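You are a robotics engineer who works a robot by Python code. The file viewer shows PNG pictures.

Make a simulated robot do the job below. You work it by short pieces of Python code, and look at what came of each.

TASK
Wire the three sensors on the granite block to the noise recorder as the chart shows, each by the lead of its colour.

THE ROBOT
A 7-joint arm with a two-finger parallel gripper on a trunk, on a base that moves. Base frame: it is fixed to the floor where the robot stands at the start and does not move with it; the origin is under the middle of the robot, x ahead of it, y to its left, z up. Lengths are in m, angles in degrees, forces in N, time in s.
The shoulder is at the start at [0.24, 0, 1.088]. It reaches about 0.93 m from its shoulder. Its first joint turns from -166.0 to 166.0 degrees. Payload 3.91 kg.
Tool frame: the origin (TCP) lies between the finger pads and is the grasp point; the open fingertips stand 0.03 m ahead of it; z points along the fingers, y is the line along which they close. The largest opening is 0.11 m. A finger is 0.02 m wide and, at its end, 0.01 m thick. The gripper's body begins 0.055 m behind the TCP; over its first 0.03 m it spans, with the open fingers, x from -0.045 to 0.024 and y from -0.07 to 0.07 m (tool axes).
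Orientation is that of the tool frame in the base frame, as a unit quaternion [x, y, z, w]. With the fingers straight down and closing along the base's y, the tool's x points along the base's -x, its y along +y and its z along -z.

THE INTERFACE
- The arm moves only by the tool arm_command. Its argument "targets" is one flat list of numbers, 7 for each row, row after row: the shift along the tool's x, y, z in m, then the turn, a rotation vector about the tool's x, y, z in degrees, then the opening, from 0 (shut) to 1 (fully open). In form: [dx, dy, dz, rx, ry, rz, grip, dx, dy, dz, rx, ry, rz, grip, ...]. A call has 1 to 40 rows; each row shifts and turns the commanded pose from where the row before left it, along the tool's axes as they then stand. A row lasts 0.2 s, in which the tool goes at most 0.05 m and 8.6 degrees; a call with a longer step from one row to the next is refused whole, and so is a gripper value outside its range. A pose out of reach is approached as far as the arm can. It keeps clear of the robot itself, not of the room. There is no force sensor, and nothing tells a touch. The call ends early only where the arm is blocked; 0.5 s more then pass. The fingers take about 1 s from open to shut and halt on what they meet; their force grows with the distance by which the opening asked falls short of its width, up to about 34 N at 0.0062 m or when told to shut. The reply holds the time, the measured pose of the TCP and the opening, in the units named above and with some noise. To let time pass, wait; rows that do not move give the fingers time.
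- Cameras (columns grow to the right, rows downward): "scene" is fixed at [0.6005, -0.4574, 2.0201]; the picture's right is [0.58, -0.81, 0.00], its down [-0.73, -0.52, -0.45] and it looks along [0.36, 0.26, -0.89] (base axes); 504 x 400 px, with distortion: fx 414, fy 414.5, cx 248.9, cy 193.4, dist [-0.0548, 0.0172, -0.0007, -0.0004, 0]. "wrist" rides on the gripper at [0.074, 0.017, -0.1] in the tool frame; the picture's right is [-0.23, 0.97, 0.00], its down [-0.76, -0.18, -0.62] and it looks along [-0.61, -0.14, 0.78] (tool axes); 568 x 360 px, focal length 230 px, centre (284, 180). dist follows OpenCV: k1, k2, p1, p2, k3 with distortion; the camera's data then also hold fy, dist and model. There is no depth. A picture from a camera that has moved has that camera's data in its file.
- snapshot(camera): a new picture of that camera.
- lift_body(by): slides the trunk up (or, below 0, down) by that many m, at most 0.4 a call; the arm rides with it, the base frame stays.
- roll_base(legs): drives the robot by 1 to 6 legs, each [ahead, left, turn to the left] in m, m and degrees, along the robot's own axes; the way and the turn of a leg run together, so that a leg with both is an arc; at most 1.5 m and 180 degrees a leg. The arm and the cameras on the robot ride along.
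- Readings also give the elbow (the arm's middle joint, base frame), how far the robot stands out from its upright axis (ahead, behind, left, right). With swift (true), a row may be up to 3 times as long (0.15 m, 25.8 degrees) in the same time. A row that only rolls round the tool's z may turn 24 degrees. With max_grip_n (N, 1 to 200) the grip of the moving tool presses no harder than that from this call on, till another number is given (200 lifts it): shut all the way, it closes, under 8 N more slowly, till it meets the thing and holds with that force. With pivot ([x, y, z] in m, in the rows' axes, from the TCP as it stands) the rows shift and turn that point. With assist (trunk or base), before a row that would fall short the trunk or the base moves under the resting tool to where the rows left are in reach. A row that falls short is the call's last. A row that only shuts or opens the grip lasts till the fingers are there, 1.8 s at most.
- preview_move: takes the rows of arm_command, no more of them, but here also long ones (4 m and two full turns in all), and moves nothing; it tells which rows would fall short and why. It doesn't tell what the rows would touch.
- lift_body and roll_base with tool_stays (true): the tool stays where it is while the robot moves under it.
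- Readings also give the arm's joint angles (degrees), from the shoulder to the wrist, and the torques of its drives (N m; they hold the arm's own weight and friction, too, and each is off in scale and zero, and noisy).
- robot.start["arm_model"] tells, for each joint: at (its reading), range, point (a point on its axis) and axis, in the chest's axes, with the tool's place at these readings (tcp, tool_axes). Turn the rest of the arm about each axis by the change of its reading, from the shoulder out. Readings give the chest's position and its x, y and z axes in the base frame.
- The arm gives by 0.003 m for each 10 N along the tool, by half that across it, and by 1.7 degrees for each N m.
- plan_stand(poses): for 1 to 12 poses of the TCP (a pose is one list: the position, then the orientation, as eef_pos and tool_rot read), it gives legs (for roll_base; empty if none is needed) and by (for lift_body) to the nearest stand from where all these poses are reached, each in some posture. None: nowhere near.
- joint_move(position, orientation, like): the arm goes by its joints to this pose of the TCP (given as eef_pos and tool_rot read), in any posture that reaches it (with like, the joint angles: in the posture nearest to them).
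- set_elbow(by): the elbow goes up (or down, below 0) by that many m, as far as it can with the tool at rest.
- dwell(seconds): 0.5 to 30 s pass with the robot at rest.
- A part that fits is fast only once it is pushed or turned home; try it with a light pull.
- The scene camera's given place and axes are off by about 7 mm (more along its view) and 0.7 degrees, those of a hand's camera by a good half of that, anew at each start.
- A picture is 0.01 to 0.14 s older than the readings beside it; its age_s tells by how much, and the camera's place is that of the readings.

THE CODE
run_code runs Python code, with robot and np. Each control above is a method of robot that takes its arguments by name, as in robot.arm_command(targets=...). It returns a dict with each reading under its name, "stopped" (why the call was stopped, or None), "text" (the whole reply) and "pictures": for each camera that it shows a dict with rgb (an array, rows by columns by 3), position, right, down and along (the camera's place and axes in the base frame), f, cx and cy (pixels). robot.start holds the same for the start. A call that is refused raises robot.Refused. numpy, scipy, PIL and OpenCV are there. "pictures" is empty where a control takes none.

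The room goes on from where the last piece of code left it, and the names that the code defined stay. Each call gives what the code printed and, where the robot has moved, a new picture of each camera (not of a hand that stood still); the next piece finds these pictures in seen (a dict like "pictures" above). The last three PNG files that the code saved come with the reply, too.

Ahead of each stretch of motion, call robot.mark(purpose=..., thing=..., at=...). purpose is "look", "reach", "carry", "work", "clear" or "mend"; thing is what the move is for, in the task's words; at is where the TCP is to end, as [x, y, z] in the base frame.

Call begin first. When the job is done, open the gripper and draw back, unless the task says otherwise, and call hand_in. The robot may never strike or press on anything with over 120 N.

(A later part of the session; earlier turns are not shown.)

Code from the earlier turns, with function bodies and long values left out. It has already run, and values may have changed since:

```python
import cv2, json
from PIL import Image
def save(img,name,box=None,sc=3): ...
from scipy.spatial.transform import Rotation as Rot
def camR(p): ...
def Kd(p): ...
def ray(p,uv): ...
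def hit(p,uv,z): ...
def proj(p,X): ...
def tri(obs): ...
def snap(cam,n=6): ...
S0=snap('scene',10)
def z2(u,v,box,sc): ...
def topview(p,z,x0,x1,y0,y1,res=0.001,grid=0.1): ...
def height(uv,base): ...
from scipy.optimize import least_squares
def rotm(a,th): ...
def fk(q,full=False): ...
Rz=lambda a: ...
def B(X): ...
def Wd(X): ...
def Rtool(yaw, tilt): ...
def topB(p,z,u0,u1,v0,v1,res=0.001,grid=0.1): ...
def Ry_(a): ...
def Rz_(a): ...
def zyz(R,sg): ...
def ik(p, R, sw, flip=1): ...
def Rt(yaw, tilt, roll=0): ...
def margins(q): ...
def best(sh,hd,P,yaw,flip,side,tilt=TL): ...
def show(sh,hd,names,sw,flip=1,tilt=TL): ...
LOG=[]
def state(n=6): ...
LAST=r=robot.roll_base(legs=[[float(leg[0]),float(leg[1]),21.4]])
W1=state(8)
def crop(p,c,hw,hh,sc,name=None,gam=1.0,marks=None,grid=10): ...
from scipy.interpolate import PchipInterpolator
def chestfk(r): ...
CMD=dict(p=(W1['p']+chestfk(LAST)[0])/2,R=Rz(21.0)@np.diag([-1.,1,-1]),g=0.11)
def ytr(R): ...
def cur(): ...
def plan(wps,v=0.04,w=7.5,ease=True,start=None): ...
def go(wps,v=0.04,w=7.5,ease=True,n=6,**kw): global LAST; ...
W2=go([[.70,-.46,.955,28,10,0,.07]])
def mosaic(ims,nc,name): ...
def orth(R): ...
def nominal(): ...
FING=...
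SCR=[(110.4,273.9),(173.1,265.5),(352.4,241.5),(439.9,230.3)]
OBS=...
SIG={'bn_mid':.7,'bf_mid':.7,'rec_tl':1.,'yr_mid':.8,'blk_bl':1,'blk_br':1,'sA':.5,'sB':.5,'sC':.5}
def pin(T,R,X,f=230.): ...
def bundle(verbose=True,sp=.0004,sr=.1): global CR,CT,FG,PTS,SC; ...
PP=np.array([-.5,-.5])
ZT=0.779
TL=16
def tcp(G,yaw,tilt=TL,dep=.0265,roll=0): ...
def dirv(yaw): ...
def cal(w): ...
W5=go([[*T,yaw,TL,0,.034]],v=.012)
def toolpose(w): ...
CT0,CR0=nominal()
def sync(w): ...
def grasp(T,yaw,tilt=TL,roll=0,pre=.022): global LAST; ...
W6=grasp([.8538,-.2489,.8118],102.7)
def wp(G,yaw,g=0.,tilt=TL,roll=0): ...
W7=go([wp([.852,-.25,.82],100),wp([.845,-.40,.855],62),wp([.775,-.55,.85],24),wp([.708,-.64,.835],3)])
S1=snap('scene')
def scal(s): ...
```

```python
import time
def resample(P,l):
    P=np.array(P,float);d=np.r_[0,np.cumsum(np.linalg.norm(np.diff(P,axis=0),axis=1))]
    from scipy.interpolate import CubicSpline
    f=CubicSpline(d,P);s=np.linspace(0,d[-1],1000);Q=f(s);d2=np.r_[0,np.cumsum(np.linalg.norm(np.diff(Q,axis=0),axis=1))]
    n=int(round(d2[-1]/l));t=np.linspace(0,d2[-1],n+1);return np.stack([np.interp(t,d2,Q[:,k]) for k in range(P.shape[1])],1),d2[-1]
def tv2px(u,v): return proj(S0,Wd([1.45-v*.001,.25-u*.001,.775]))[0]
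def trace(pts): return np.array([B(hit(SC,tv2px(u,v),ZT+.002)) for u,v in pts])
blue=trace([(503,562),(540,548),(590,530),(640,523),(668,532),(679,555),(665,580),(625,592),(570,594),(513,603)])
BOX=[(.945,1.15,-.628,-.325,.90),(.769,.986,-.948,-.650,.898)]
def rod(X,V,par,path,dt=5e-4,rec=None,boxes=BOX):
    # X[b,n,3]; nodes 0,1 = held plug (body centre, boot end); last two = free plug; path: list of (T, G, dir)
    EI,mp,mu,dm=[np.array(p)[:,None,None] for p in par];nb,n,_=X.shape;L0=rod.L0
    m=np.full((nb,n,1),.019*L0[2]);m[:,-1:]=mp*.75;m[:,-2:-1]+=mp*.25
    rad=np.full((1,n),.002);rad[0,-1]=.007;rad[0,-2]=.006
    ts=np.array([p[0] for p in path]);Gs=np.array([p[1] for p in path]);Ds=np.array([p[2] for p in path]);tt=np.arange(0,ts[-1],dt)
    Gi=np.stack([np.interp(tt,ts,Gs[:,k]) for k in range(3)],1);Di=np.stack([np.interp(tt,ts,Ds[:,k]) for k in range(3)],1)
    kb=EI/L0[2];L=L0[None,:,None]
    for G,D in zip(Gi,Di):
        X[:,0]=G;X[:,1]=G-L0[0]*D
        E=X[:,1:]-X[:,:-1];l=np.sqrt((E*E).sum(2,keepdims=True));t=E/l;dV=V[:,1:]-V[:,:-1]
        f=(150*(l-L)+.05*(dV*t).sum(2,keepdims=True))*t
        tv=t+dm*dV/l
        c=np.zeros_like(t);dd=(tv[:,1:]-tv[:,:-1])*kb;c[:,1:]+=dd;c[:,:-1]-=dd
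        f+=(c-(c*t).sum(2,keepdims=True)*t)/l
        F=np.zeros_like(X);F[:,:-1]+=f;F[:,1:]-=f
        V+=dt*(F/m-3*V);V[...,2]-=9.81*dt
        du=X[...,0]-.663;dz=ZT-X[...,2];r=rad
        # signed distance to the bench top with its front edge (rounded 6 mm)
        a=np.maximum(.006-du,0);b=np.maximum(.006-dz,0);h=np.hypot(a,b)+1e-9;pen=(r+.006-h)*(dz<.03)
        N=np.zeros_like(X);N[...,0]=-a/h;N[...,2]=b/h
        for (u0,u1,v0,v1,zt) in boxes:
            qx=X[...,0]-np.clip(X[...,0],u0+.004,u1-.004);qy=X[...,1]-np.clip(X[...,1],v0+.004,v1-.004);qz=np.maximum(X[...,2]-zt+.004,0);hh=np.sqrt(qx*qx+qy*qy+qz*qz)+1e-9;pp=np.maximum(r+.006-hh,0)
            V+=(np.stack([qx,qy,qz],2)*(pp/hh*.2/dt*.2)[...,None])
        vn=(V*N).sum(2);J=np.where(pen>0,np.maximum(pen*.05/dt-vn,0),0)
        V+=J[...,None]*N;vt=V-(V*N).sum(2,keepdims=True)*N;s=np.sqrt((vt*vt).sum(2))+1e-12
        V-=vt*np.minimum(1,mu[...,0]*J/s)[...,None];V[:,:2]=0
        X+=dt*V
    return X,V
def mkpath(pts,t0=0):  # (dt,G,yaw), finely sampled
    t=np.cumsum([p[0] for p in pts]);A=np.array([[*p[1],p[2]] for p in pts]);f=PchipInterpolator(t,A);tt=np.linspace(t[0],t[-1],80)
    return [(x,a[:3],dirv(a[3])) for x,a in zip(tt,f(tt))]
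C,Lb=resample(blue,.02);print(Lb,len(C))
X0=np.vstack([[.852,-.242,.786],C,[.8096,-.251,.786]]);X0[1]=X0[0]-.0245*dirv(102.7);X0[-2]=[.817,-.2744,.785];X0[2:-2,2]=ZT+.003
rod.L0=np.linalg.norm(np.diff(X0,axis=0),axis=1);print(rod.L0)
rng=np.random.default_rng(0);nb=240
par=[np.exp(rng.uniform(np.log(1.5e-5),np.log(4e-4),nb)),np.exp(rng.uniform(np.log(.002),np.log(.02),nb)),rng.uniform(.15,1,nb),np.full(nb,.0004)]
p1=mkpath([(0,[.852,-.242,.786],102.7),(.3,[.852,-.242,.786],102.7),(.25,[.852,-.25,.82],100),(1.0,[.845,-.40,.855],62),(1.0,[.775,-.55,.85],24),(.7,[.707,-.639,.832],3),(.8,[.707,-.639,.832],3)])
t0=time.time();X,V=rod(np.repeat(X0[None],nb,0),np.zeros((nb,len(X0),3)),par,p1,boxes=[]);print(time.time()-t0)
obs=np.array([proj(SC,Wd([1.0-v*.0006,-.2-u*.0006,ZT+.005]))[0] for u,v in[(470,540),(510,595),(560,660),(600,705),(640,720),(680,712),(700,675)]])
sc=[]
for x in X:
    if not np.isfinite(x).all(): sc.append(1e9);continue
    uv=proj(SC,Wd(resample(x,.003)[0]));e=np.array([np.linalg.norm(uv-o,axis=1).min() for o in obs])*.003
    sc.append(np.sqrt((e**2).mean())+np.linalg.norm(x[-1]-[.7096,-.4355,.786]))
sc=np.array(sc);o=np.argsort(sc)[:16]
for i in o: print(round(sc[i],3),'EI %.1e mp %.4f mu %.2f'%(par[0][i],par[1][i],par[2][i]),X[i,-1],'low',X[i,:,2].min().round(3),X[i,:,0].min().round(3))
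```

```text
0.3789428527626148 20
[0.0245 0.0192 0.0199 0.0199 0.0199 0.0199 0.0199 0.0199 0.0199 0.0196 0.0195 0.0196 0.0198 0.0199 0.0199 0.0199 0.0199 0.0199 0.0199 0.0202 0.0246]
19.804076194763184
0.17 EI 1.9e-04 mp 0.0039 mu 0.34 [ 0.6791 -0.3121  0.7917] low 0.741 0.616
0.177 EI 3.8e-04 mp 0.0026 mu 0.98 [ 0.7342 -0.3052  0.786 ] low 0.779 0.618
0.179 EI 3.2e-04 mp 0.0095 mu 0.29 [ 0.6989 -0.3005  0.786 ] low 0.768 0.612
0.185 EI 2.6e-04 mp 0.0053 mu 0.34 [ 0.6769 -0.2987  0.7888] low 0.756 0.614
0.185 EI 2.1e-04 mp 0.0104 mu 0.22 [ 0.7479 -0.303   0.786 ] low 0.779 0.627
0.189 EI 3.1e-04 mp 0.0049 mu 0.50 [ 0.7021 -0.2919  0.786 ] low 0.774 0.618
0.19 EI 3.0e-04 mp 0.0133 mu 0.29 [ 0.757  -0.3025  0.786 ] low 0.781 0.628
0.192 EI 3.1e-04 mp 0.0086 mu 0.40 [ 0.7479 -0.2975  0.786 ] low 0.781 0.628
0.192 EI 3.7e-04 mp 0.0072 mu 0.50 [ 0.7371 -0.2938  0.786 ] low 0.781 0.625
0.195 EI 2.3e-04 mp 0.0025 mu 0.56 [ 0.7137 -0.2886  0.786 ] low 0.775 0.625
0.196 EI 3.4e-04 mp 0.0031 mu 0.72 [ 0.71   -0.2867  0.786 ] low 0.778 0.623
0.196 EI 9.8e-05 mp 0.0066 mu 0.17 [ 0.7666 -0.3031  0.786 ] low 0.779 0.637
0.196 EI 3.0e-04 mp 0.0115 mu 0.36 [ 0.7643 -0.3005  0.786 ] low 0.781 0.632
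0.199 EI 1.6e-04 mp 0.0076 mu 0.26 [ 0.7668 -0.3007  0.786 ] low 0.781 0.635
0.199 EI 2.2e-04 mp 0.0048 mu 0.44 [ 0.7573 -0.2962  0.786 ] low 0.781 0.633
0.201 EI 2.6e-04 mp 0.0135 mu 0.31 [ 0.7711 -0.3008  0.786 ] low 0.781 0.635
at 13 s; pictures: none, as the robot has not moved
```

```python
def rod(X,V,par,path,L0,th0,dt=5e-4,boxes=BOX):
    EI,mp,mu,dm,phi=[np.array(p)[:,None,None] for p in par];nb,n,_=X.shape
    m=np.full((nb,n,1),.019*L0[2]);m[:,-1:]=mp*.75;m[:,-2:-1]+=mp*.25
    r=np.full((1,n),.002);r[0,-1]=.007;r[0,-2]=.006
    ts=np.array([p[0] for p in path]);Gs=np.array([p[1] for p in path]);Ds=np.array([p[2] for p in path]);tt=np.arange(0,ts[-1],dt)
    Gi=np.stack([np.interp(tt,ts,Gs[:,k]) for k in range(3)],1);Di=np.stack([np.interp(tt,ts,Ds[:,k]) for k in range(3)],1)
    kb=EI/L0[2];L=L0[None,:,None];cs=np.cos(phi[...,0]*th0);sn=np.sin(phi[...,0]*th0)
    def rz(a,s): 
        o=a.copy();o[...,0]=cs*a[...,0]-s*sn*a[...,1];o[...,1]=s*sn*a[...,0]+cs*a[...,1];return o
    dot=lambda a,b:np.einsum('ijk,ijk->ij',a,b)[...,None]
    for G,D in zip(Gi,Di):
        X[:,0]=G;X[:,1]=G-L0[0]*D
        E=X[:,1:]-X[:,:-1];l=np.sqrt(dot(E,E));t=E/l;dV=V[:,1:]-V[:,:-1]
        f=(150*(l-L)+.05*dot(dV,t))*t
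        tv=t+dm*dV/l
        c=np.zeros_like(t);dd=(tv[:,1:]-rz(tv[:,:-1],1))*kb;c[:,1:]+=dd;c[:,:-1]-=rz(dd,-1)
        f+=(c-dot(c,t)*t)/l
        F=np.zeros_like(X);F[:,:-1]+=f;F[:,1:]-=f
        V+=dt*(F/m-3*V);V[...,2]-=9.81*dt
        du=X[...,0]-.663;dz=ZT-X[...,2]
        a=np.maximum(.006-du,0);b=np.maximum(.006-dz,0);h=np.hypot(a,b)+1e-9;pen=(r+.006-h)*(dz<.03)
        N=np.zeros_like(X);N[...,0]=-a/h;N[...,2]=b/h
        for (u0,u1,v0,v1,zt) in boxes:
            qx=X[...,0]-np.clip(X[...,0],u0+.004,u1-.004);qy=X[...,1]-np.clip(X[...,1],v0+.004,v1-.004);qz=np.maximum(X[...,2]-zt+.004,0);hh=np.sqrt(qx*qx+qy*qy+qz*qz)+1e-9;pp=np.maximum(r+.006-hh,0)
            V+=(np.stack([qx,qy,qz],2)*(pp/hh*.04/dt)[...,None])
        vn=dot(V,N)[...,0];J=np.where(pen>0,np.maximum(pen*.05/dt-vn,0),0)
        V+=J[...,None]*N;vt=V-dot(V,N)*N;s=np.sqrt(dot(vt,vt))[...,0]+1e-12
        V-=vt*np.minimum(1,mu[...,0]*J/s)[...,None];V[:,:2]=0
        X+=dt*V
    return X,V
def rest(X0):
    E=np.diff(X0,axis=0);return np.linalg.norm(E,axis=1),np.diff(np.unwrap(np.arctan2(E[:,1],E[:,0])))
L0,th0=rest(X0)
nb=300
par=[np.exp(rng.uniform(np.log(4e-5),np.log(8e-4),nb)),np.exp(rng.uniform(np.log(.002),np.log(.02),nb)),rng.uniform(.15,1,nb),np.full(nb,.0002),np.minimum(1,rng.uniform(.6,1.3,nb))]
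t0=time.time();X,V=rod(np.repeat(X0[None],nb,0),np.zeros((nb,len(X0),3)),par,p1,L0,th0,boxes=[]);print(time.time()-t0)
def score(X):
    sc=[]
    for x in X:
        if not np.isfinite(x).all(): sc.append(1e9);continue
        uv=proj(SC,Wd(resample(x,.003)[0]));e=np.array([np.linalg.norm(uv-o,axis=1).min() for o in obs])*.003
        sc.append(np.sqrt((e**2).mean())+np.linalg.norm(x[-1]-[.7096,-.4355,.786]))
    return np.array(sc)
sc=score(X);o=np.argsort(sc)[:16]
p2=mkpath([(0,[.707,-.639,.832],3),(.3,[.724,-.66,.83],2),(.4,[.727,-.687,.824],.5),(.5,[.727,-.687,.824],.5),(.4,[.736,-.694,.824],.5),(.6,[.753,-.694,.824],.5),(1,[.753,-.694,.824],.5)])
X2,_=rod(X[o].copy(),V[o].copy(),[p[o] for p in par],p2,L0,th0,boxes=[])
for i,x in zip(o,X2): print(round(sc[i],3),'EI %.1e mp %.4f mu %.2f phi %.2f'%(par[0][i],par[1][i],par[2][i],par[4][i]),X[i,-1],'low',X[i,:,2].min().round(3),'->',x[-1])
```

```text
18.923264026641846
0.032 EI 3.8e-04 mp 0.0140 mu 0.26 phi 1.00 [ 0.7201 -0.4455  0.786 ] low 0.772 -> [ 0.7099 -0.4583  0.786 ]
0.032 EI 6.2e-04 mp 0.0050 mu 0.56 phi 0.83 [ 0.7104 -0.4478  0.786 ] low 0.779 -> [ 0.6952 -0.4605  0.786 ]
0.034 EI 1.1e-04 mp 0.0041 mu 0.19 phi 0.90 [ 0.726  -0.4529  0.786 ] low 0.736 -> [ 0.7139 -0.4589  0.786 ]
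0.035 EI 5.1e-04 mp 0.0024 mu 0.54 phi 0.75 [ 0.7036 -0.4482  0.7886] low 0.771 -> [ 0.6868 -0.4632  0.7887]
0.036 EI 4.9e-04 mp 0.0057 mu 0.39 phi 0.83 [ 0.7094 -0.4522  0.7861] low 0.775 -> [ 0.6949 -0.463   0.7861]
0.036 EI 4.0e-04 mp 0.0070 mu 0.42 phi 0.87 [ 0.7246 -0.4281  0.786 ] low 0.773 -> [ 0.7109 -0.4424  0.786 ]
0.036 EI 3.9e-04 mp 0.0049 mu 0.47 phi 0.81 [ 0.724  -0.4273  0.786 ] low 0.772 -> [ 0.7086 -0.4405  0.786 ]
0.037 EI 3.9e-04 mp 0.0035 mu 0.33 phi 0.74 [ 0.7003 -0.4481  0.7896] low 0.763 -> [ 0.6843 -0.4621  0.7895]
0.038 EI 2.2e-04 mp 0.0031 mu 0.30 phi 0.68 [ 0.7201 -0.4216  0.786 ] low 0.76 -> [ 0.7037 -0.4302  0.786 ]
0.04 EI 1.9e-04 mp 0.0067 mu 0.18 phi 0.88 [ 0.7064 -0.4597  0.7865] low 0.745 -> [ 0.6941 -0.464   0.7867]
0.04 EI 5.0e-04 mp 0.0118 mu 0.46 phi 1.00 [ 0.7282 -0.4251  0.786 ] low 0.777 -> [ 0.7159 -0.4426  0.786 ]
0.04 EI 2.2e-04 mp 0.0028 mu 0.27 phi 0.79 [ 0.7069 -0.4584  0.7888] low 0.753 -> [ 0.6927 -0.4567  0.7888]
0.04 EI 5.6e-04 mp 0.0136 mu 0.46 phi 1.00 [ 0.7272 -0.4236  0.786 ] low 0.778 -> [ 0.7158 -0.4406  0.786 ]
0.042 EI 4.0e-04 mp 0.0033 mu 0.58 phi 0.90 [ 0.726  -0.4546  0.7864] low 0.772 -> [ 0.7112 -0.4639  0.7865]
0.042 EI 3.1e-04 mp 0.0090 mu 0.27 phi 1.00 [ 0.7198 -0.4597  0.786 ] low 0.769 -> [ 0.7094 -0.4695  0.786 ]
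0.043 EI 3.3e-04 mp 0.0024 mu 0.33 phi 0.73 [ 0.6955 -0.4517  0.7919] low 0.755 -> [ 0.6813 -0.4619  0.7919]
at 13 s; pictures: none, as the robot has not moved
```

```python
from scipy import ndimage as ndi
def hole(w,c,r=5):
    g=w['rgb'].astype(float).mean(2)
    for it in range(3):
        x0,y0=int(round(c[0])),int(round(c[1]));P=g[y0-r:y0+r+1,x0-r:x0+r+1];bg=np.percentile(P,65);d=np.clip(bg-P,0,None)
        lab,n=ndi.label(d>.25*d[r-1:r+2,r-1:r+2].max());k=lab[r,r]
        if k==0: return None
        m=ndi.binary_dilation(lab==k)*d;m=np.clip(m-.08*m.max(),0,None);yy,xx=np.mgrid[-r:r+1,-r:r+1];c=(x0+(m*xx).sum()/m.sum(),y0+(m*yy).sum()/m.sum())
    return (round(float(c[0]),2),round(float(c[1]),2))
print(hole(W7,(161,211.4)),hole(W7,(94,221)),hole(W7,(31.7,229.4)),hole(W7,(513,231)),hole(W1,(243.2,191.3),3),hole(W1,(210.5,197.6),3),hole(W2,(13.7,83.7),5),[hole(W2,c,4) for c in[(294.4,215.6),(231.8,221.5),(165.6,202.6)]])
OBS['ch2']=[(W1,(210.5,197.6)),(W7,hole(W7,(161,211.4)))]
OBS['ch3']=[(W7,hole(W7,(94,221)))];OBS['ch4']=[(W7,hole(W7,(31.7,229.4)))]
OBS['sA'].append((W7,hole(W7,(513,231))))
for k in('ch1','ch2','ch3','ch4','sA','sB','sC'): SIG[k]=.3
INIT={'ch3':Wd([.77,-.83,.824]),'ch4':Wd([.77,-.9,.824])}
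def extra(P):
    r=[]
    for k in('ch2','ch3','ch4'): r.append((P[k][2]-P['ch1'][2])/.0002)
    d=P['ch4']-P['ch1'];nrm=np.cross(d,[0,0,1]);nrm/=np.linalg.norm(nrm)
    r+=[(P[k]-P['ch1'])@nrm/.0001 for k in('ch2','ch3')]+[(P[k]-P['ch1'])@nrm/.001 for k in('rec_bl','rec_tl')]
    r+=[(P[k][2]-P['bf_rear'][2])/.0003 for k in('bn_rear','bn_boot','bn_mid','bf_mid','yr_mid')]
    d=P['sC']-P['sA'];nrm=np.cross(d,[0,0,1]);nrm/=np.linalg.norm(nrm);r.append((P['sB']-P['sA'])@nrm/.0002)
    d=P['blk_br']-P['blk_bl'];r.append(d@nrm/.002)
    return np.array(r)
def bundle(verbose=True,sp=.0005,sr=.1,only=None):
    global CT,CR,SC,PTS,FG
    names=list(OBS);views=[w for w in LOG if any(o[0] is w for n in names for o in OBS[n])];vi={id(w):i for i,w in enumerate(views)}
    X0=np.concatenate([PTS[n] if n in PTS else INIT[n] if n in INIT else tri(OBS[n])[0] for n in names]);nv=len(views)
    def unpack(x):
        T=CT0+x[:3];R=CR0@Rot.from_rotvec(x[3:6]).as_matrix()
        S=dict(S0);S['position']=S0['position']+x[6:9];M=camR(S0)@Rot.from_rotvec(x[9:12]).as_matrix();S['right'],S['down'],S['along']=M.T
        return T,R,S,x[12:21],x[21:21+6*nv].reshape(-1,6),x[21+6*nv:].reshape(-1,3)
    TP=[toolpose(w) for w in views];Tp=np.array([t[0] for t in TP]);TR=np.array([t[1] for t in TP])
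    wo=[(j,vi[id(w)],uv,SIG.get(n,.4)) for j,n in enumerate(names) for w,uv in OBS[n] if w['f']<300];so=[(j,uv,max(.5,SIG.get(n,.4))) for j,n in enumerate(names) for w,uv in OBS[n] if w['f']>300]
    wj,wi,wuv,ws=[np.array(a) for a in zip(*wo)];sj,suv,ss=[np.array(a) for a in zip(*so)]
    def res(x,rep=False):
        T,R,S,fg,dv,X=unpack(x);r=[x[:3]/.003,x[3:6]/.007,x[6:9]/.008,x[9:12]/.012,(dv[:,:3]/sp).ravel(),(dv[:,3:]/np.radians(sr)).ravel(),[fg[0]/.001,fg[1]/.0007,fg[2]/.0007,fg[3]/.001]]
        Q=TR@Rot.from_rotvec(dv[:,3:]).as_matrix();Cp=Tp+dv[:,:3]+Q@T;Cr=Q@R
        for g,c in FING:
            g=(fg[4]+.044) if g is None else g+fg[3]
            for (sx,sy),uv in zip([(1,-1),(-1,-1),(1,1),(-1,1)],c):
                if uv is not None: r.append((pin(T,R,[fg[1]+sx*(.01+fg[0]),sy*g/2,.03+fg[2]])-uv)/.35)
        for y,uv in zip([-.05-fg[5],-.025-fg[6],.025+fg[6],.05+fg[5]],SCR): r.append((pin(T,R,[.022+fg[7],y,-.05+fg[8]])-uv)/.35)
        c=np.einsum('ni,nij->nj',X[wj]-Cp[wi],Cr[wi]);e=np.array([284,180])+PP+230*c[:,:2]/c[:,2:]-wuv;r.append(e/ws[:,None])
        r.append((proj(S,X[sj])-suv)/ss[:,None]);r.append(extra(dict(zip(names,X))))
        if rep:
            for j,n in enumerate(names):
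                if only is None or n in only: print(n,B(X[j]),np.round(e[wj==j],1).tolist())
        return np.concatenate([np.ravel(a) for a in r])
    sol=least_squares(res,np.r_[np.zeros(21+6*nv),X0],x_scale=1e-3,loss='soft_l1',f_scale=2)
    CT,CR,SC,FG,dv,X=unpack(sol.x);PTS=dict(zip(names,X))
    for w,(p,Q),d in zip(views,TP,dv): w['tp']=(p+d[:3],Q@Rot.from_rotvec(d[3:]).as_matrix())
    cov=np.linalg.pinv(sol.jac.T@sol.jac);sd=np.sqrt(np.diag(cov))
    if verbose: res(sol.x,True)
    print('mount',sol.x[:3]*1e3,np.degrees(sol.x[3:6]),'sd',sd[:3]*1e3,'cost',round(sol.cost,1),'last dv',np.round(np.r_[dv[-1,:3]*1e3,np.degrees(dv[-1,3:])],2))
    return dict(zip(names,sd[21+6*nv:].reshape(-1,3)*1e3))
sd=bundle();print(sd['ch1'])
d=B(PTS['ch4']-PTS['ch1']);print('rec yaw',np.degrees(np.arctan2(d[0],-d[1])));d=B(PTS['sC']-PTS['sA']);print('blk yaw',np.degrees(np.arctan2(d[0],-d[1])))
print(B(W7['tp'][0]),ytr(W7['tp'][1]),B(CMD['p']),W7['rd']['chest position'])
```

```text
(161.04, 211.58) (94.1, 220.88) (31.56, 229.57) (513.32, 231.1) (243.2, 191.47) (210.55, 197.54) (13.84, 83.77) [(294.52, 215.72), (231.88, 221.56), (165.71, 202.76)]
bn_tip [ 0.8026 -0.2254  0.7877] [[0.2, 0.2], [0.0, 0.0], [0.2, -0.0], [0.0, -0.0], [-0.2, -0.1]]
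bf_tip [ 0.8459 -0.2148  0.7872] [[0.0, 0.2], [0.0, 0.2], [0.1, 0.0], [-0.0, -0.2]]
bn_rear [ 0.8135 -0.2648  0.7867] [[-0.2, -0.0], [-0.2, -0.1], [0.1, 0.1], [0.1, 0.1]]
bf_rear [ 0.8551 -0.2554  0.7867] [[-0.3, 0.1], [-0.1, 0.0], [0.0, -0.0], [0.1, 0.2]]
bn_boot [ 0.8169 -0.2745  0.7867] [[0.4, -0.0], [0.2, -0.1], [-0.2, -0.0], [0.0, -0.0]]
bn_mid [ 0.8095 -0.2511  0.7867] [[-0.3, -0.3], [-0.0, 0.1]]
bf_mid [ 0.8521 -0.2414  0.7867] [[-0.2, 0.2], [0.1, 0.1]]
ch1 [ 0.7681 -0.6941  0.8249] [[-0.0, 0.1], [0.0, 0.0]]
rec_bl [ 0.7679 -0.6508  0.785 ] [[-0.0, -0.1], [-0.0, 0.0]]
rec_tl [ 0.7678 -0.6505  0.8992] [[0.4, -0.8], [-0.2, 0.1]]
yr_mid [ 0.9287 -0.0528  0.7868] [[-0.4, 0.0], [-0.1, -0.6], [-0.2, -0.4]]
yr_boot [ 0.9498 -0.0623  0.7889] [[-0.1, 0.0], [0.1, -0.1]]
sA [ 0.9162 -0.3779  0.8305] [[0.0, -0.0], [0.0, 0.0]]
sB [ 0.9199 -0.4775  0.8523] [[0.0, 0.0]]
sC [ 0.9236 -0.5774  0.8299] [[0.0, 0.0]]
blk_bl [ 0.9412 -0.3275  0.781 ] [[-0.2, -0.0]]
blk_br [ 0.9525 -0.626   0.7809] [[0.0, 0.1]]
ch2 [ 0.7687 -0.7638  0.825 ] [[0.1, -0.0], [-0.0, -0.0]]
ch3 [ 0.7693 -0.8334  0.8249] [[-0.0, -0.0]]
ch4 [ 0.77   -0.9029  0.8249] [[0.0, 0.0]]
mount [ 0.9054  2.1493 -0.4007] [ 0.2468 -0.049  -0.3334] sd [0.6241 0.2931 0.8516] cost 11.4 last dv [-0.1  -0.06  0.   -0.01 -0.    0.  ]
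[1.5732 0.8858 1.457 ]
rec yaw 0.5038467423803181
blk yaw 2.1351889092904703
[ 0.6986 -0.6397  0.8574] (np.float64(3.124307426667743), np.float64(16.01826943110414), np.float64(-0.17354682681320693)) [ 0.7007 -0.6404  0.8605] [0.4213, -0.1436, 1.0837]
at 13 s; pictures: none, as the robot has not moved
```

```python
def track(w0,uv,w1,guess,r=8,s=6):
    a=cv2.getRectSubPix(w0['rgb'],(2*r+1,2*r+1),tuple(map(float,uv)),patchType=cv2.CV_32F) if False else cv2.getRectSubPix(w0['rgb'],(2*r+1,2*r+1),tuple(map(float,uv))).astype(np.float32)
    g=(int(round(guess[0])),int(round(guess[1])));b=w1['rgb'][g[1]-r-s:g[1]+r+s+1,g[0]-r-s:g[0]+r+s+1].astype(np.float32)
    m=cv2.matchTemplate(b,a,cv2.TM_CCOEFF_NORMED);y,x=np.unravel_index(m.argmax(),m.shape)
    f=lambda l,c,r_:(l-r_)/(2*(l-2*c+r_))
    return (g[0]-s+x+f(*m[y,x-1:x+2]),g[1]-s+y+f(*m[y-1:y+2,x])),m.max()
for k in('bn_rear','bn_tip','bn_boot'):
    uv=[o[1] for o in OBS[k] if o[0] is W5][0];t=track(W5,uv,W6,(uv[0]+4,uv[1]+1));print(k,t);OBS[k].append((W6,t[0]))
sd=bundle(False)
p,Q=W6['tp'];print(B(p),ytr(Q))
rear=hit(cal(W6),(277.0,136.6),PTS['bf_rear'][2]);print('rear in tool',Q.T@(rear-p),'by old point',Q.T@(PTS['bf_rear']-p),Q.T@(PTS['bf_tip']-p))
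print('slip',track(W6,(275,133),W7,(275,133),10),track(W6,(283,168),W7,(283,168),5))
def plugmodel(rear,pitch):
    d=np.array([-np.cos(np.radians(pitch)),0,np.sin(np.radians(pitch))]);e1=np.array([0,1.,0]);e2=np.cross(d,e1);a=np.linspace(0,2*np.pi,25)[:,None]
    return [rear+s*d+r*(np.cos(a)*e1+np.sin(a)*e2) for s,r in[(-.010,.0027),(0,.0042),(0,.007),(.028,.007),(.028,.0015),(.038,.0018),(.0405,.0005)]],d
def overlay(w,rear,pitch,name,c=(283,155),hw=35,hh=45,sc=12,extra=None,gam=.7):
    im=crop(w,c,hw,hh,sc,gam=gam,grid=5);x0,y0=c[0]-hw,c[1]-hh
    for C in plugmodel(rear,pitch)[0]:
        uv=np.array([pin(CT,CR,x) for x in C]);cv2.polylines(im,[np.round(((uv-[x0,y0]+.5)*sc-.5)).astype(np.int32)],False,(0,255,0),1)
    if extra is not None:
        for uv in extra: cv2.polylines(im,[np.round(((uv-[x0,y0]+.5)*sc-.5)).astype(np.int32)],False,(255,0,0),1)
    if name: Image.fromarray(im).save(name)
    return im
REAR=Q.T@(rear-p);REAR[1]=0
p5,Q5=W5['tp']
mosaic([overlay(W7,REAR,16,None,sc=9),overlay(W5,Q5.T@(PTS['bf_rear']-p5),16,None,sc=9)],2,'a.png')
```

```text
bn_rear ((np.float64(351.95552399381995), np.float64(121.84767991304398)), np.float32(0.9748884))
bn_tip ((np.float64(353.4632806777954), np.float64(166.74156045913696)), np.float32(0.69690096))
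bn_boot ((np.float64(349.8302927017212), np.float64(107.84311494231224)), np.float32(0.96305275))
mount [ 0.9354  2.1554 -0.4003] [ 0.2383 -0.0497 -0.3308] sd [0.6182 0.293  0.8502] cost 12.0 last dv [-0.1  -0.06  0.01 -0.01 -0.    0.  ]
[ 0.8547 -0.2494  0.8119] (np.float64(102.91204897989589), np.float64(15.95932415608951), np.float64(0.032158577757166594))
rear in tool [0.0131 0.0003 0.0222] by old point [0.0127 0.0012 0.0223] [-0.0274  0.0011  0.0333]
slip ((np.float64(270.5072386264801), np.float64(138.23629921674728)), np.float32(0.5096774)) ((np.float64(282.99706015805714), np.float64(168.24816676974297)), np.float32(0.69272524))
at 13 s; pictures: a.png
```

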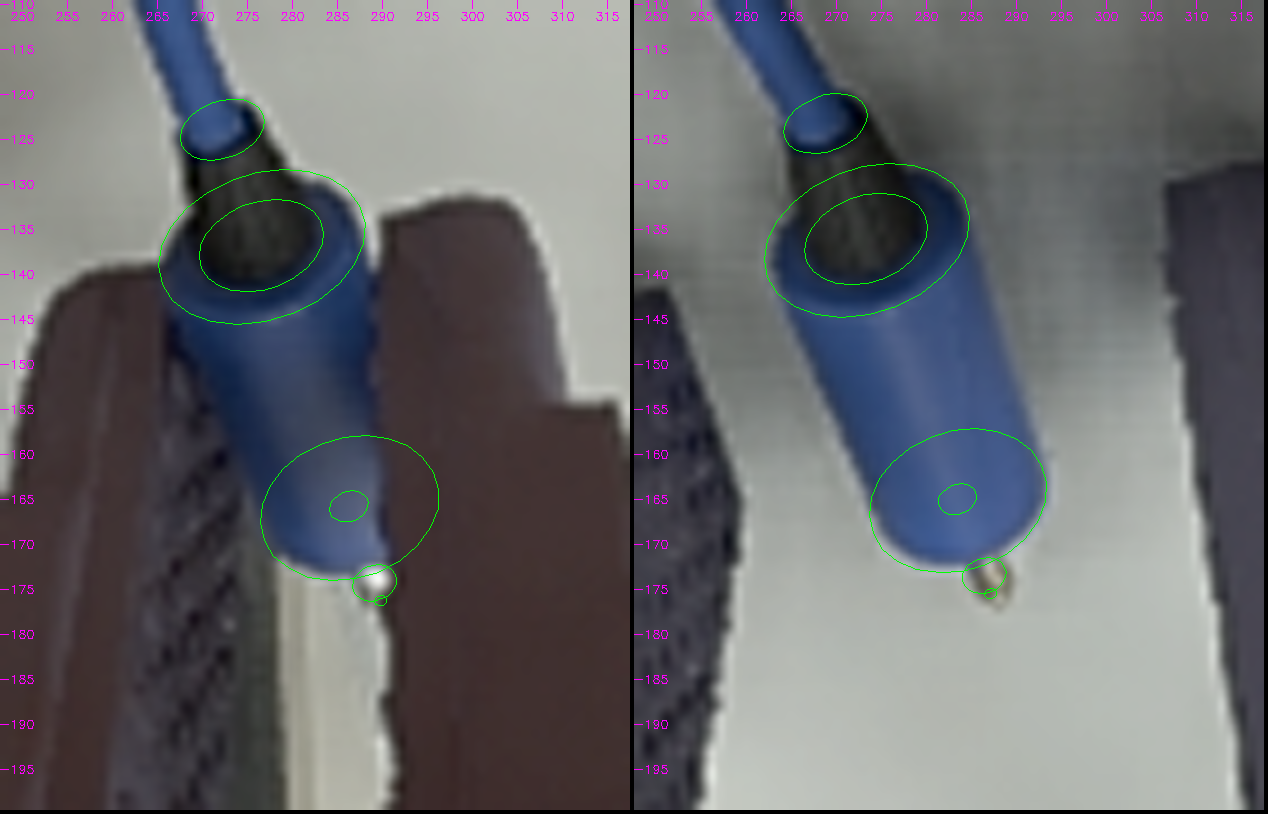

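```python
REAR=np.array([.0131,.0003,.0222]);PITCH=16.;LT=.042
def tipT(): return REAR+LT*plugmodel(REAR,PITCH)[1]
def wt(tip,yaw,g=0.,tilt=None):
    tilt=PITCH if tilt is None else tilt
    return [*(np.array(tip)-B(Rt(yaw,tilt)@tipT())),yaw,tilt,0,g]
def rel(w,name,yaw):
    p,Q=w['tp'] if 'tp' in w else toolpose(w);return (B(p+Q@tipT())-B(PTS[name]))@Rz(yaw)*1e3
def ring(w,name,yaw,rs=(.0025,.011)):
    a=np.linspace(0,2*np.pi,40)[:,None];e=Wd(dirv(yaw+90));return [proj(cal(w),PTS[name]+r*(np.cos(a)*e+np.sin(a)*[0,0,1])) for r in rs]
def at(name,yaw,a,l=0,h=0): return B(PTS[name])+a*dirv(yaw)+l*dirv(yaw+90)+[0,0,h]
YR=0.5
print(rel(W7,'ch1',YR))
W8=go([wt(at('ch1',YR,-.017,.035,.005),1.8),wt(at('ch1',YR,-.012,.006,0),YR)],v=.018)
print(rel(W8,'ch1',YR),W8['rd']['chest position'])
overlay(W8,REAR,PITCH,'a.png',c=(280,175),extra=ring(W8,'ch1',YR))
S1=snap('scene');Image.fromarray(topB(scal(S1),ZT+.005,0.5,1.0,-0.85,-0.2,0.0008,.05)).save('b.png')
```

```text
[-33.5894  56.9205   7.5349]
rows 5 stopped None | at [ 0.7217 -0.6887  0.848 ] [ 0.8 15.8 -0.1] err mm [ 1.1  0.1 -1.9] g 0.0126 
  q [  4.9  93.9  98.5 111.7 103.6  88.2  61.2] elbow [ 0.7924 -0.3548  1.1015] tau [-0.11 15.25 -7.91 -0.43  0.22 -0.13  0.01]
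[-10.6148   5.7454  -1.826 ] [0.4214, -0.1437, 1.0837]
at 15 s; pictures: scene, wrist, a.png, b.png
```

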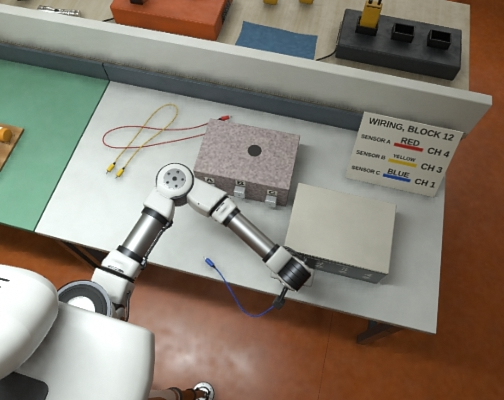

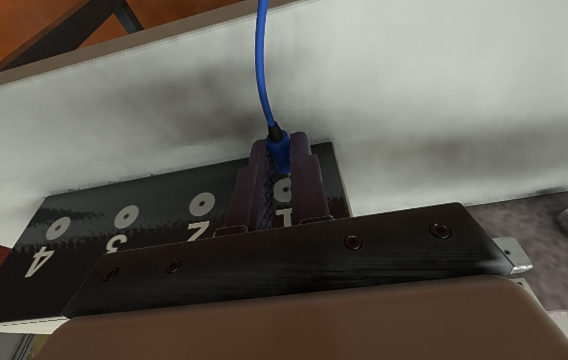

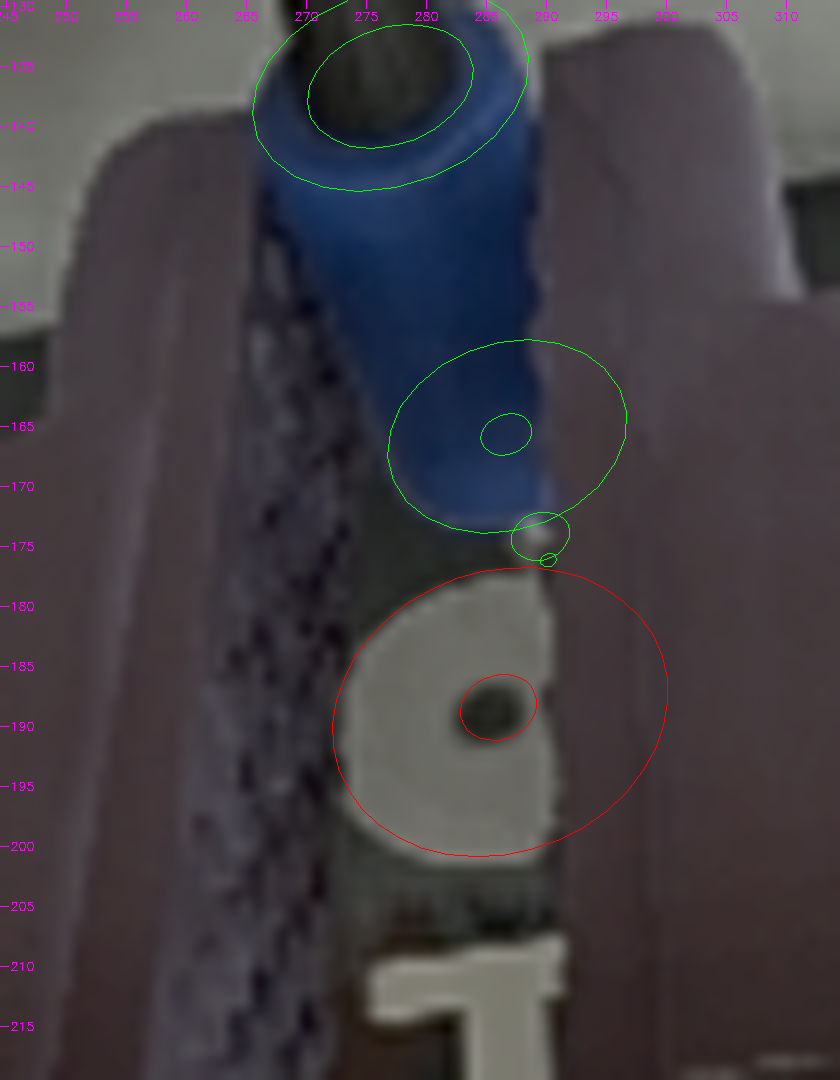

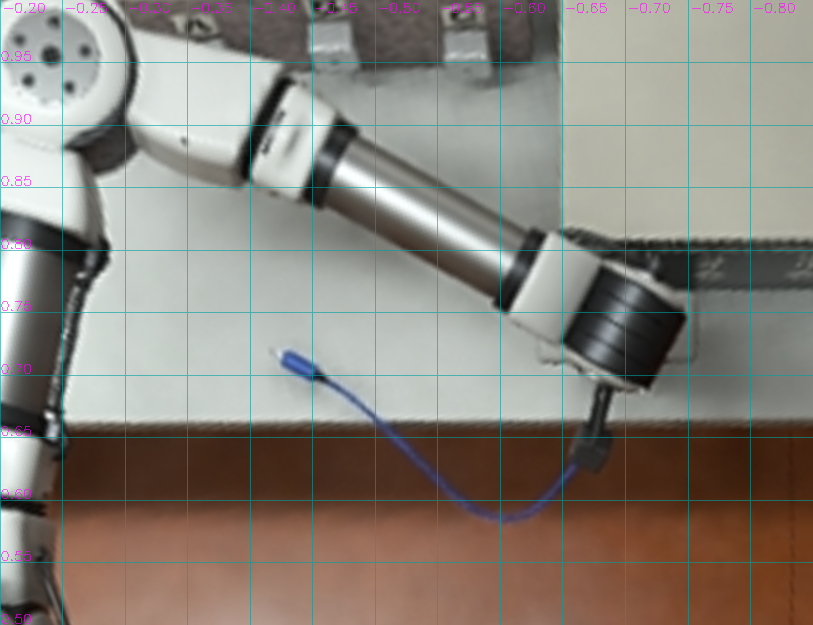

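```python
def addh(w,names,r=5):
    for k in names:
        uv=proj(cal(w),PTS[k])[0];h=hole(w,uv,r);print(k,np.round(uv,1),h)
        if h is not None and np.hypot(*(np.array(h)-uv))<3: OBS[k].append((w,h))
addh(W8,['ch2','ch3','ch4']);h=hole(W8,(285.3,188.9),4);print(h);OBS['ch1'].append((W8,h))
sd=bundle(only=['ch1','ch2','ch3','ch4']);print(rel(W8,'ch1',YR),ytr(W8['tp'][1]),B(W8['tp'][0]-CMD['p'])*1e3)
```

```text
ch2 [202.3 202.6] (201.46, 203.19)
ch3 [127.  215.3] (125.87, 215.9)
ch4 [ 58.7 226.8] (57.5, 227.4)
(285.31, 189.11)
ch1 [ 0.7682 -0.6945  0.825 ] [[-0.0, 0.1], [-0.0, 0.0], [0.0, -0.0]]
ch2 [ 0.7688 -0.7643  0.8251] [[0.0, 0.0], [-0.0, -0.0], [0.0, -0.0]]
ch3 [ 0.7694 -0.8342  0.825 ] [[-0.0, 0.0], [0.0, -0.0]]
ch4 [ 0.77   -0.9039  0.825 ] [[-0.0, 0.0], [0.0, -0.0]]
mount [ 1.1553  2.2477 -0.4552] [ 0.2108 -0.0756 -0.3292] sd [0.5705 0.2782 0.8489] cost 12.7 last dv [-0.06  0.25 -0.27 -0.02  0.01 -0.02]
[-10.608    6.3819  -2.2095] (np.float64(0.7431443322859682), np.float64(15.873906114279116), np.float64(-0.0009756154953190571)) [ 1.4812 -0.1171 -2.0207]
at 15 s; pictures: none, as the robot has not moved
```

```python
sync(W8)
W9=go([wt(at('ch1',YR,-.004,0,0),YR)],v=.006)
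addh(W9,['ch2','ch3','ch4']);sd=bundle(False);print(rel(W9,'ch1',YR),ytr(W9['tp'][1]),B(W9['tp'][0]-CMD['p'])*1e3)
overlay(W9,REAR,PITCH,'a.png',c=(285,170),hh=35,sc=14,extra=ring(W9,'ch1',YR))
```

```text
rows 3 stopped None | at [ 0.7277 -0.6944  0.8497] [ 0.2 16.3  0.2] err mm [-0.9  0.7 -0.3] g 0.0126 
  q [  5.5  92.2  98.4 110.  105.4  88.9  62.7] elbow [ 0.7919 -0.3577  1.103 ] tau [ 0.05 16.52 -8.71 -0.36  0.28 -0.1   0.05]
ch2 [205.5 196.5] (205.93, 195.97)
ch3 [128.9 210.4] (129.41, 209.84)
ch4 [ 60.  222.9] (60.47, 222.33)
mount [ 1.0563  2.2089 -0.4429] [ 0.2289 -0.0658 -0.3292] sd [0.5568 0.2737 0.8481] cost 13.0 last dv [ 0.1  -0.16  0.23  0.02 -0.01 -0.  ]
[-4.7994  0.3303  0.5188] (np.float64(0.1783813243128573), np.float64(16.350888703919814), np.float64(0.15300735171928365)) [-1.009   0.5837  0.2397]
at 16 s; pictures: scene, wrist, a.png
```

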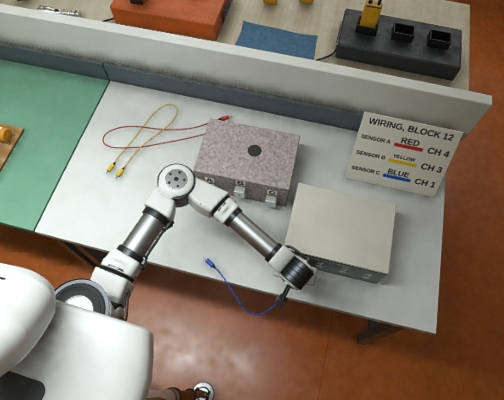

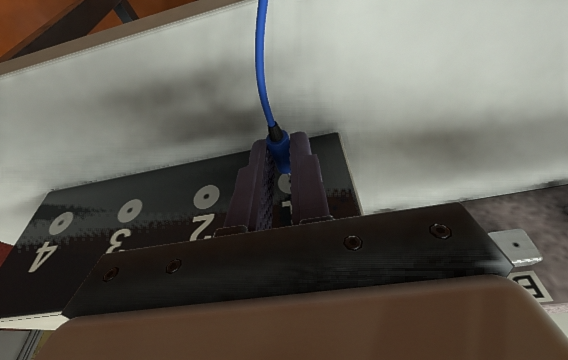

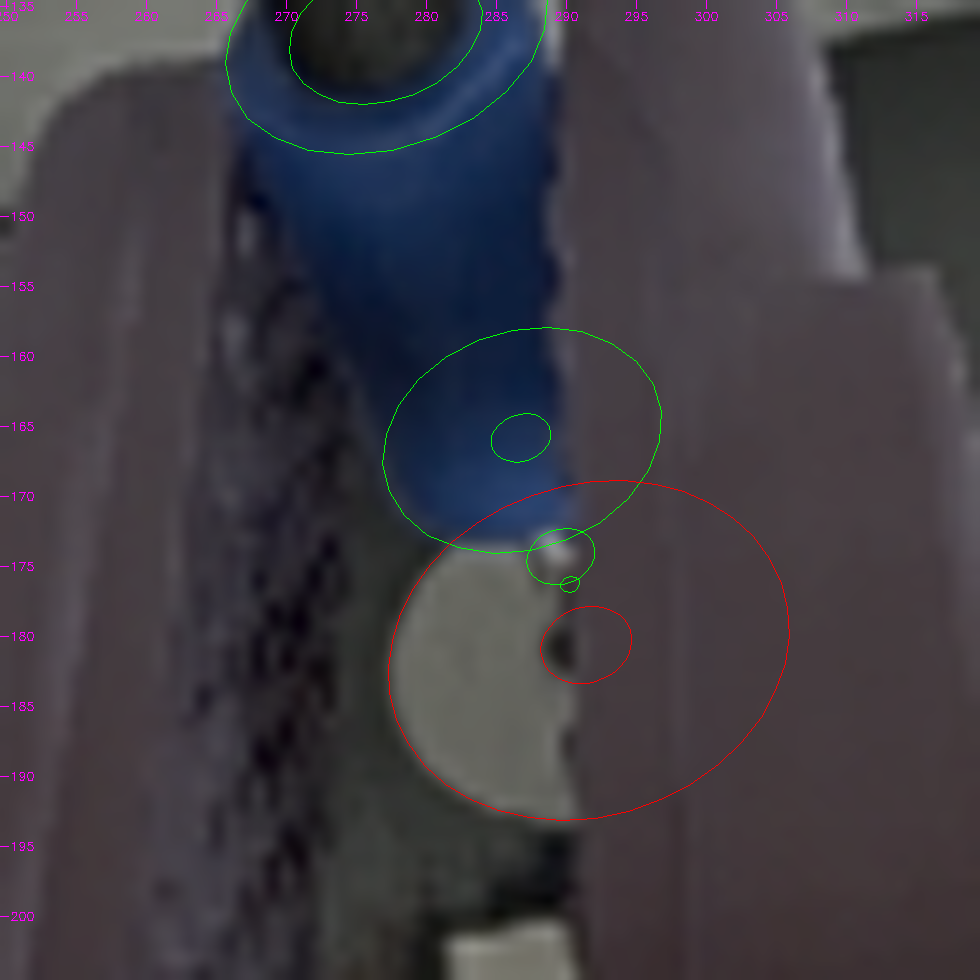

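```python
def force(w,w0):
    C=np.array(w['rd']['chest axes']).T;p,R,pts,axs=fk(w['q'],True);J=np.array([np.cross(a,p+.027*R[:,2]-x) for a,x in zip(axs,pts)])
    F=np.linalg.lstsq(J,w['tau']-w0['tau'],rcond=None)[0];return np.round(B(C@F),1)
sync(W9)
robot.mark(purpose='work',thing='blue lead into CH 1',at=list(map(float,Wd(wt(at('ch1',YR,.014),YR)[:3]))))
W10=go([wt(at('ch1',YR,.005,0,0),YR)],v=.004)
addh(W10,['ch2','ch3','ch4']);sd=bundle(False);print(rel(W10,'ch1',YR),ytr(W10['tp'][1]),B(W10['tp'][0]-CMD['p'])*1e3,'F',force(W10,W9))
overlay(W10,REAR,PITCH,'a.png',c=(285,160),hh=35,sc=14,extra=ring(W10,'ch1',YR))
```

```text
rows 4 stopped None | at [ 0.7362 -0.696   0.8502] [ 0.7 15.7  0.1] err mm [-1.4 -1.1  0.3] g 0.0126 
  q [  4.9  92.   98.3 108.7 104.9  88.4  64. ] elbow [ 0.7954 -0.3529  1.1008] tau [ 0.15 17.54 -8.46 -1.49  0.68  0.03  0.14]
ch2 [200.2 191.3] (199.82, 190.08)
ch3 [120.3 205.5] (119.8, 204.34)
ch4 [ 48.2 218.3] (47.83, 217.14)
mount [ 1.0133  2.2008 -0.4745] [ 0.255  -0.068  -0.3245] sd [0.5498 0.2712 0.8477] cost 14.2 last dv [ 0.33  0.23  0.44  0.03 -0.02 -0.04]
[3.7707 0.4344 0.1959] (np.float64(0.7649265946911771), np.float64(15.694270920498148), np.float64(0.10785516443873296)) [-1.2307  0.1798  0.2258] F [ 2.2 -1.5 -0.3]
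at 17 s; pictures: scene, wrist, a.png
```

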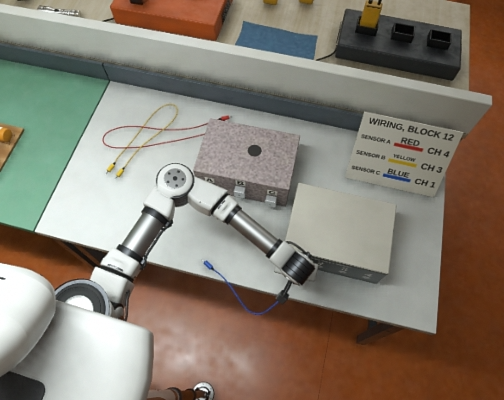

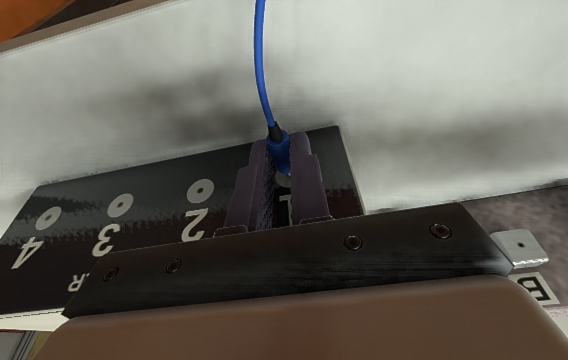

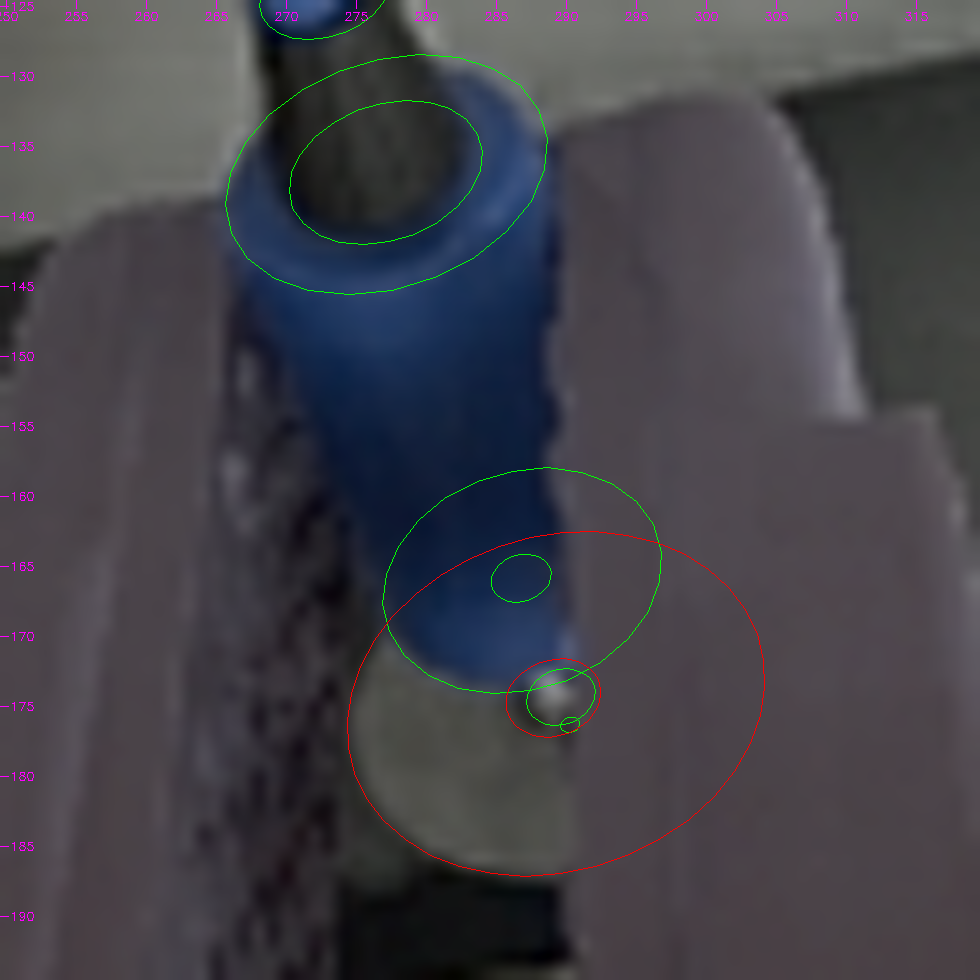

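```python
def locate(w,names,obs=None,r=5):
    # pose of the tool from readings and the fixed marks (nothing is added to the fit)
    p0,Q0=toolpose(w);w['tp']=(p0,Q0);O=[] if obs is None else list(obs)
    for k in names:
        uv=proj(cal(w),PTS[k])[0]
        if not(8<uv[0]<560 and 8<uv[1]<352): continue
        h=hole(w,uv,r)
        if h is not None and np.hypot(*(np.array(h)-uv))<4: O.append((k,h))
    def res(d):
        Q=Q0@Rot.from_rotvec(d[3:]).as_matrix();return np.concatenate([d[:3]/.0006,d[3:]/.002]+[(pin(p0+d[:3]+Q@CT,Q@CR,PTS[k])-h)/.25 for k,h in O])
    s=least_squares(res,np.zeros(6),x_scale=1e-3);d=s.x;w['tp']=(p0+d[:3],Q0@Rot.from_rotvec(d[3:]).as_matrix());print('locate',[k for k,h in O],'cost',round(s.cost,1),np.round(d[:3]*1e3,1))
sync(W10)
W11=go([wt(at('ch1',YR,.0165,0,0),YR)],v=.004)
locate(W11,['ch2','ch3','ch4']);print(rel(W11,'ch1',YR),ytr(W11['tp'][1]),B(W11['tp'][0]-CMD['p'])*1e3,'F',force(W11,W9))
overlay(W11,REAR,PITCH,'a.png',c=(285,160),hh=35,sc=14,extra=ring(W11,'ch1',YR))
```

```text
rows 5 stopped None | at [ 0.7449 -0.6944  0.8496] [ 0.2 15.8  0. ] err mm [-4.1  0.5 -0.2] g 0.0126 
  q [  4.4  92.1  98.4 107.9 105.   87.7  65.7] elbow [ 0.7976 -0.3526  1.1028] tau [-3.68 19.07 -7.81 -3.74  2.13  0.24  0.23]
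locate ['ch2', 'ch3', 'ch4'] cost 0.8 [0.5 0.3 0.1]
[13.1331  0.4572  0.2373] (np.float64(0.32983310927917847), np.float64(15.745800004564492), np.float64(0.043099357078151004)) [-3.2613  0.515   0.3945] F [ 9.4 -0.3 -0.9]
at 19 s; pictures: scene, wrist, a.png
```

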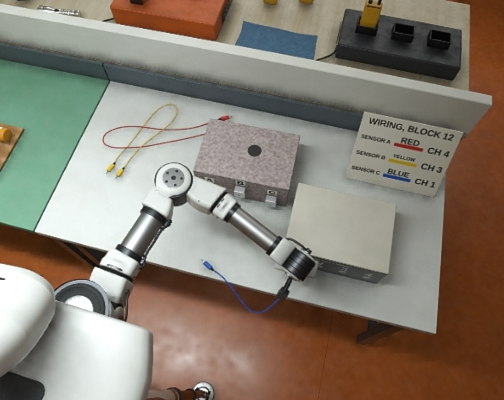

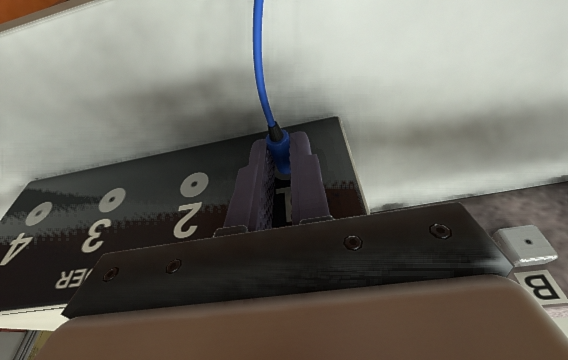

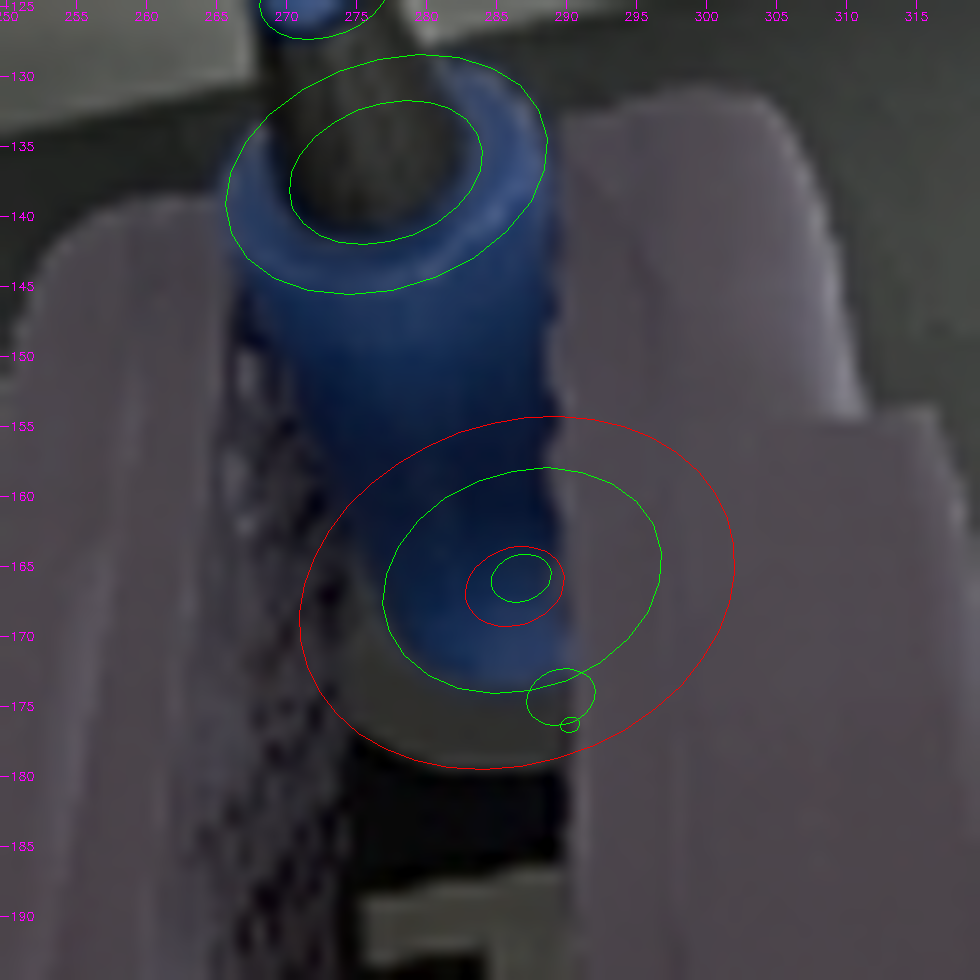

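```python
W12=go([wt(at('ch1',YR,.018,0,0),YR)],v=.002)
locate(W12,['ch2','ch3','ch4']);print(rel(W12,'ch1',YR),ytr(W12['tp'][1]),B(W12['tp'][0]-CMD['p'])*1e3,'F',force(W12,W9))
print([ (hole(W11,proj(cal(W11),PTS[k])[0]),hole(W12,proj(cal(W12),PTS[k])[0])) for k in('ch2','ch3','ch4')])
mosaic([overlay(w,REAR,PITCH,None,c=(285,160),hw=25,hh=35,sc=12,extra=ring(w,'ch1',YR),gam=.5) for w in(W11,W12)],2,'a.png')
```

```text
rows 1 stopped None | at [ 0.7465 -0.6946  0.85  ] [ 0.1 15.8  0. ] err mm [-3.9  0.3  0.2] g 0.0126 
  q [  4.2  92.1  98.4 107.8 105.   87.6  66. ] elbow [ 0.7976 -0.3526  1.1028] tau [-3.23 18.26 -8.08 -4.18  1.94  0.27  0.14]
locate ['ch2', 'ch3', 'ch4'] cost 0.4 [0.3 0.1 0.2]
[14.3089  0.3134  0.0579] (np.float64(0.24902045649068277), np.float64(15.725169284788821), np.float64(-0.009964297302053216)) [-3.576   0.4417  0.2281] F [ 9.4 -1.8 -2.3]
[((193.77, 183.61), (193.09, 182.93)), ((111.46, 199.02), (110.6, 198.42)), ((38.14, 212.71), (37.13, 212.13))]
at 20 s; pictures: scene, wrist, a.png
```

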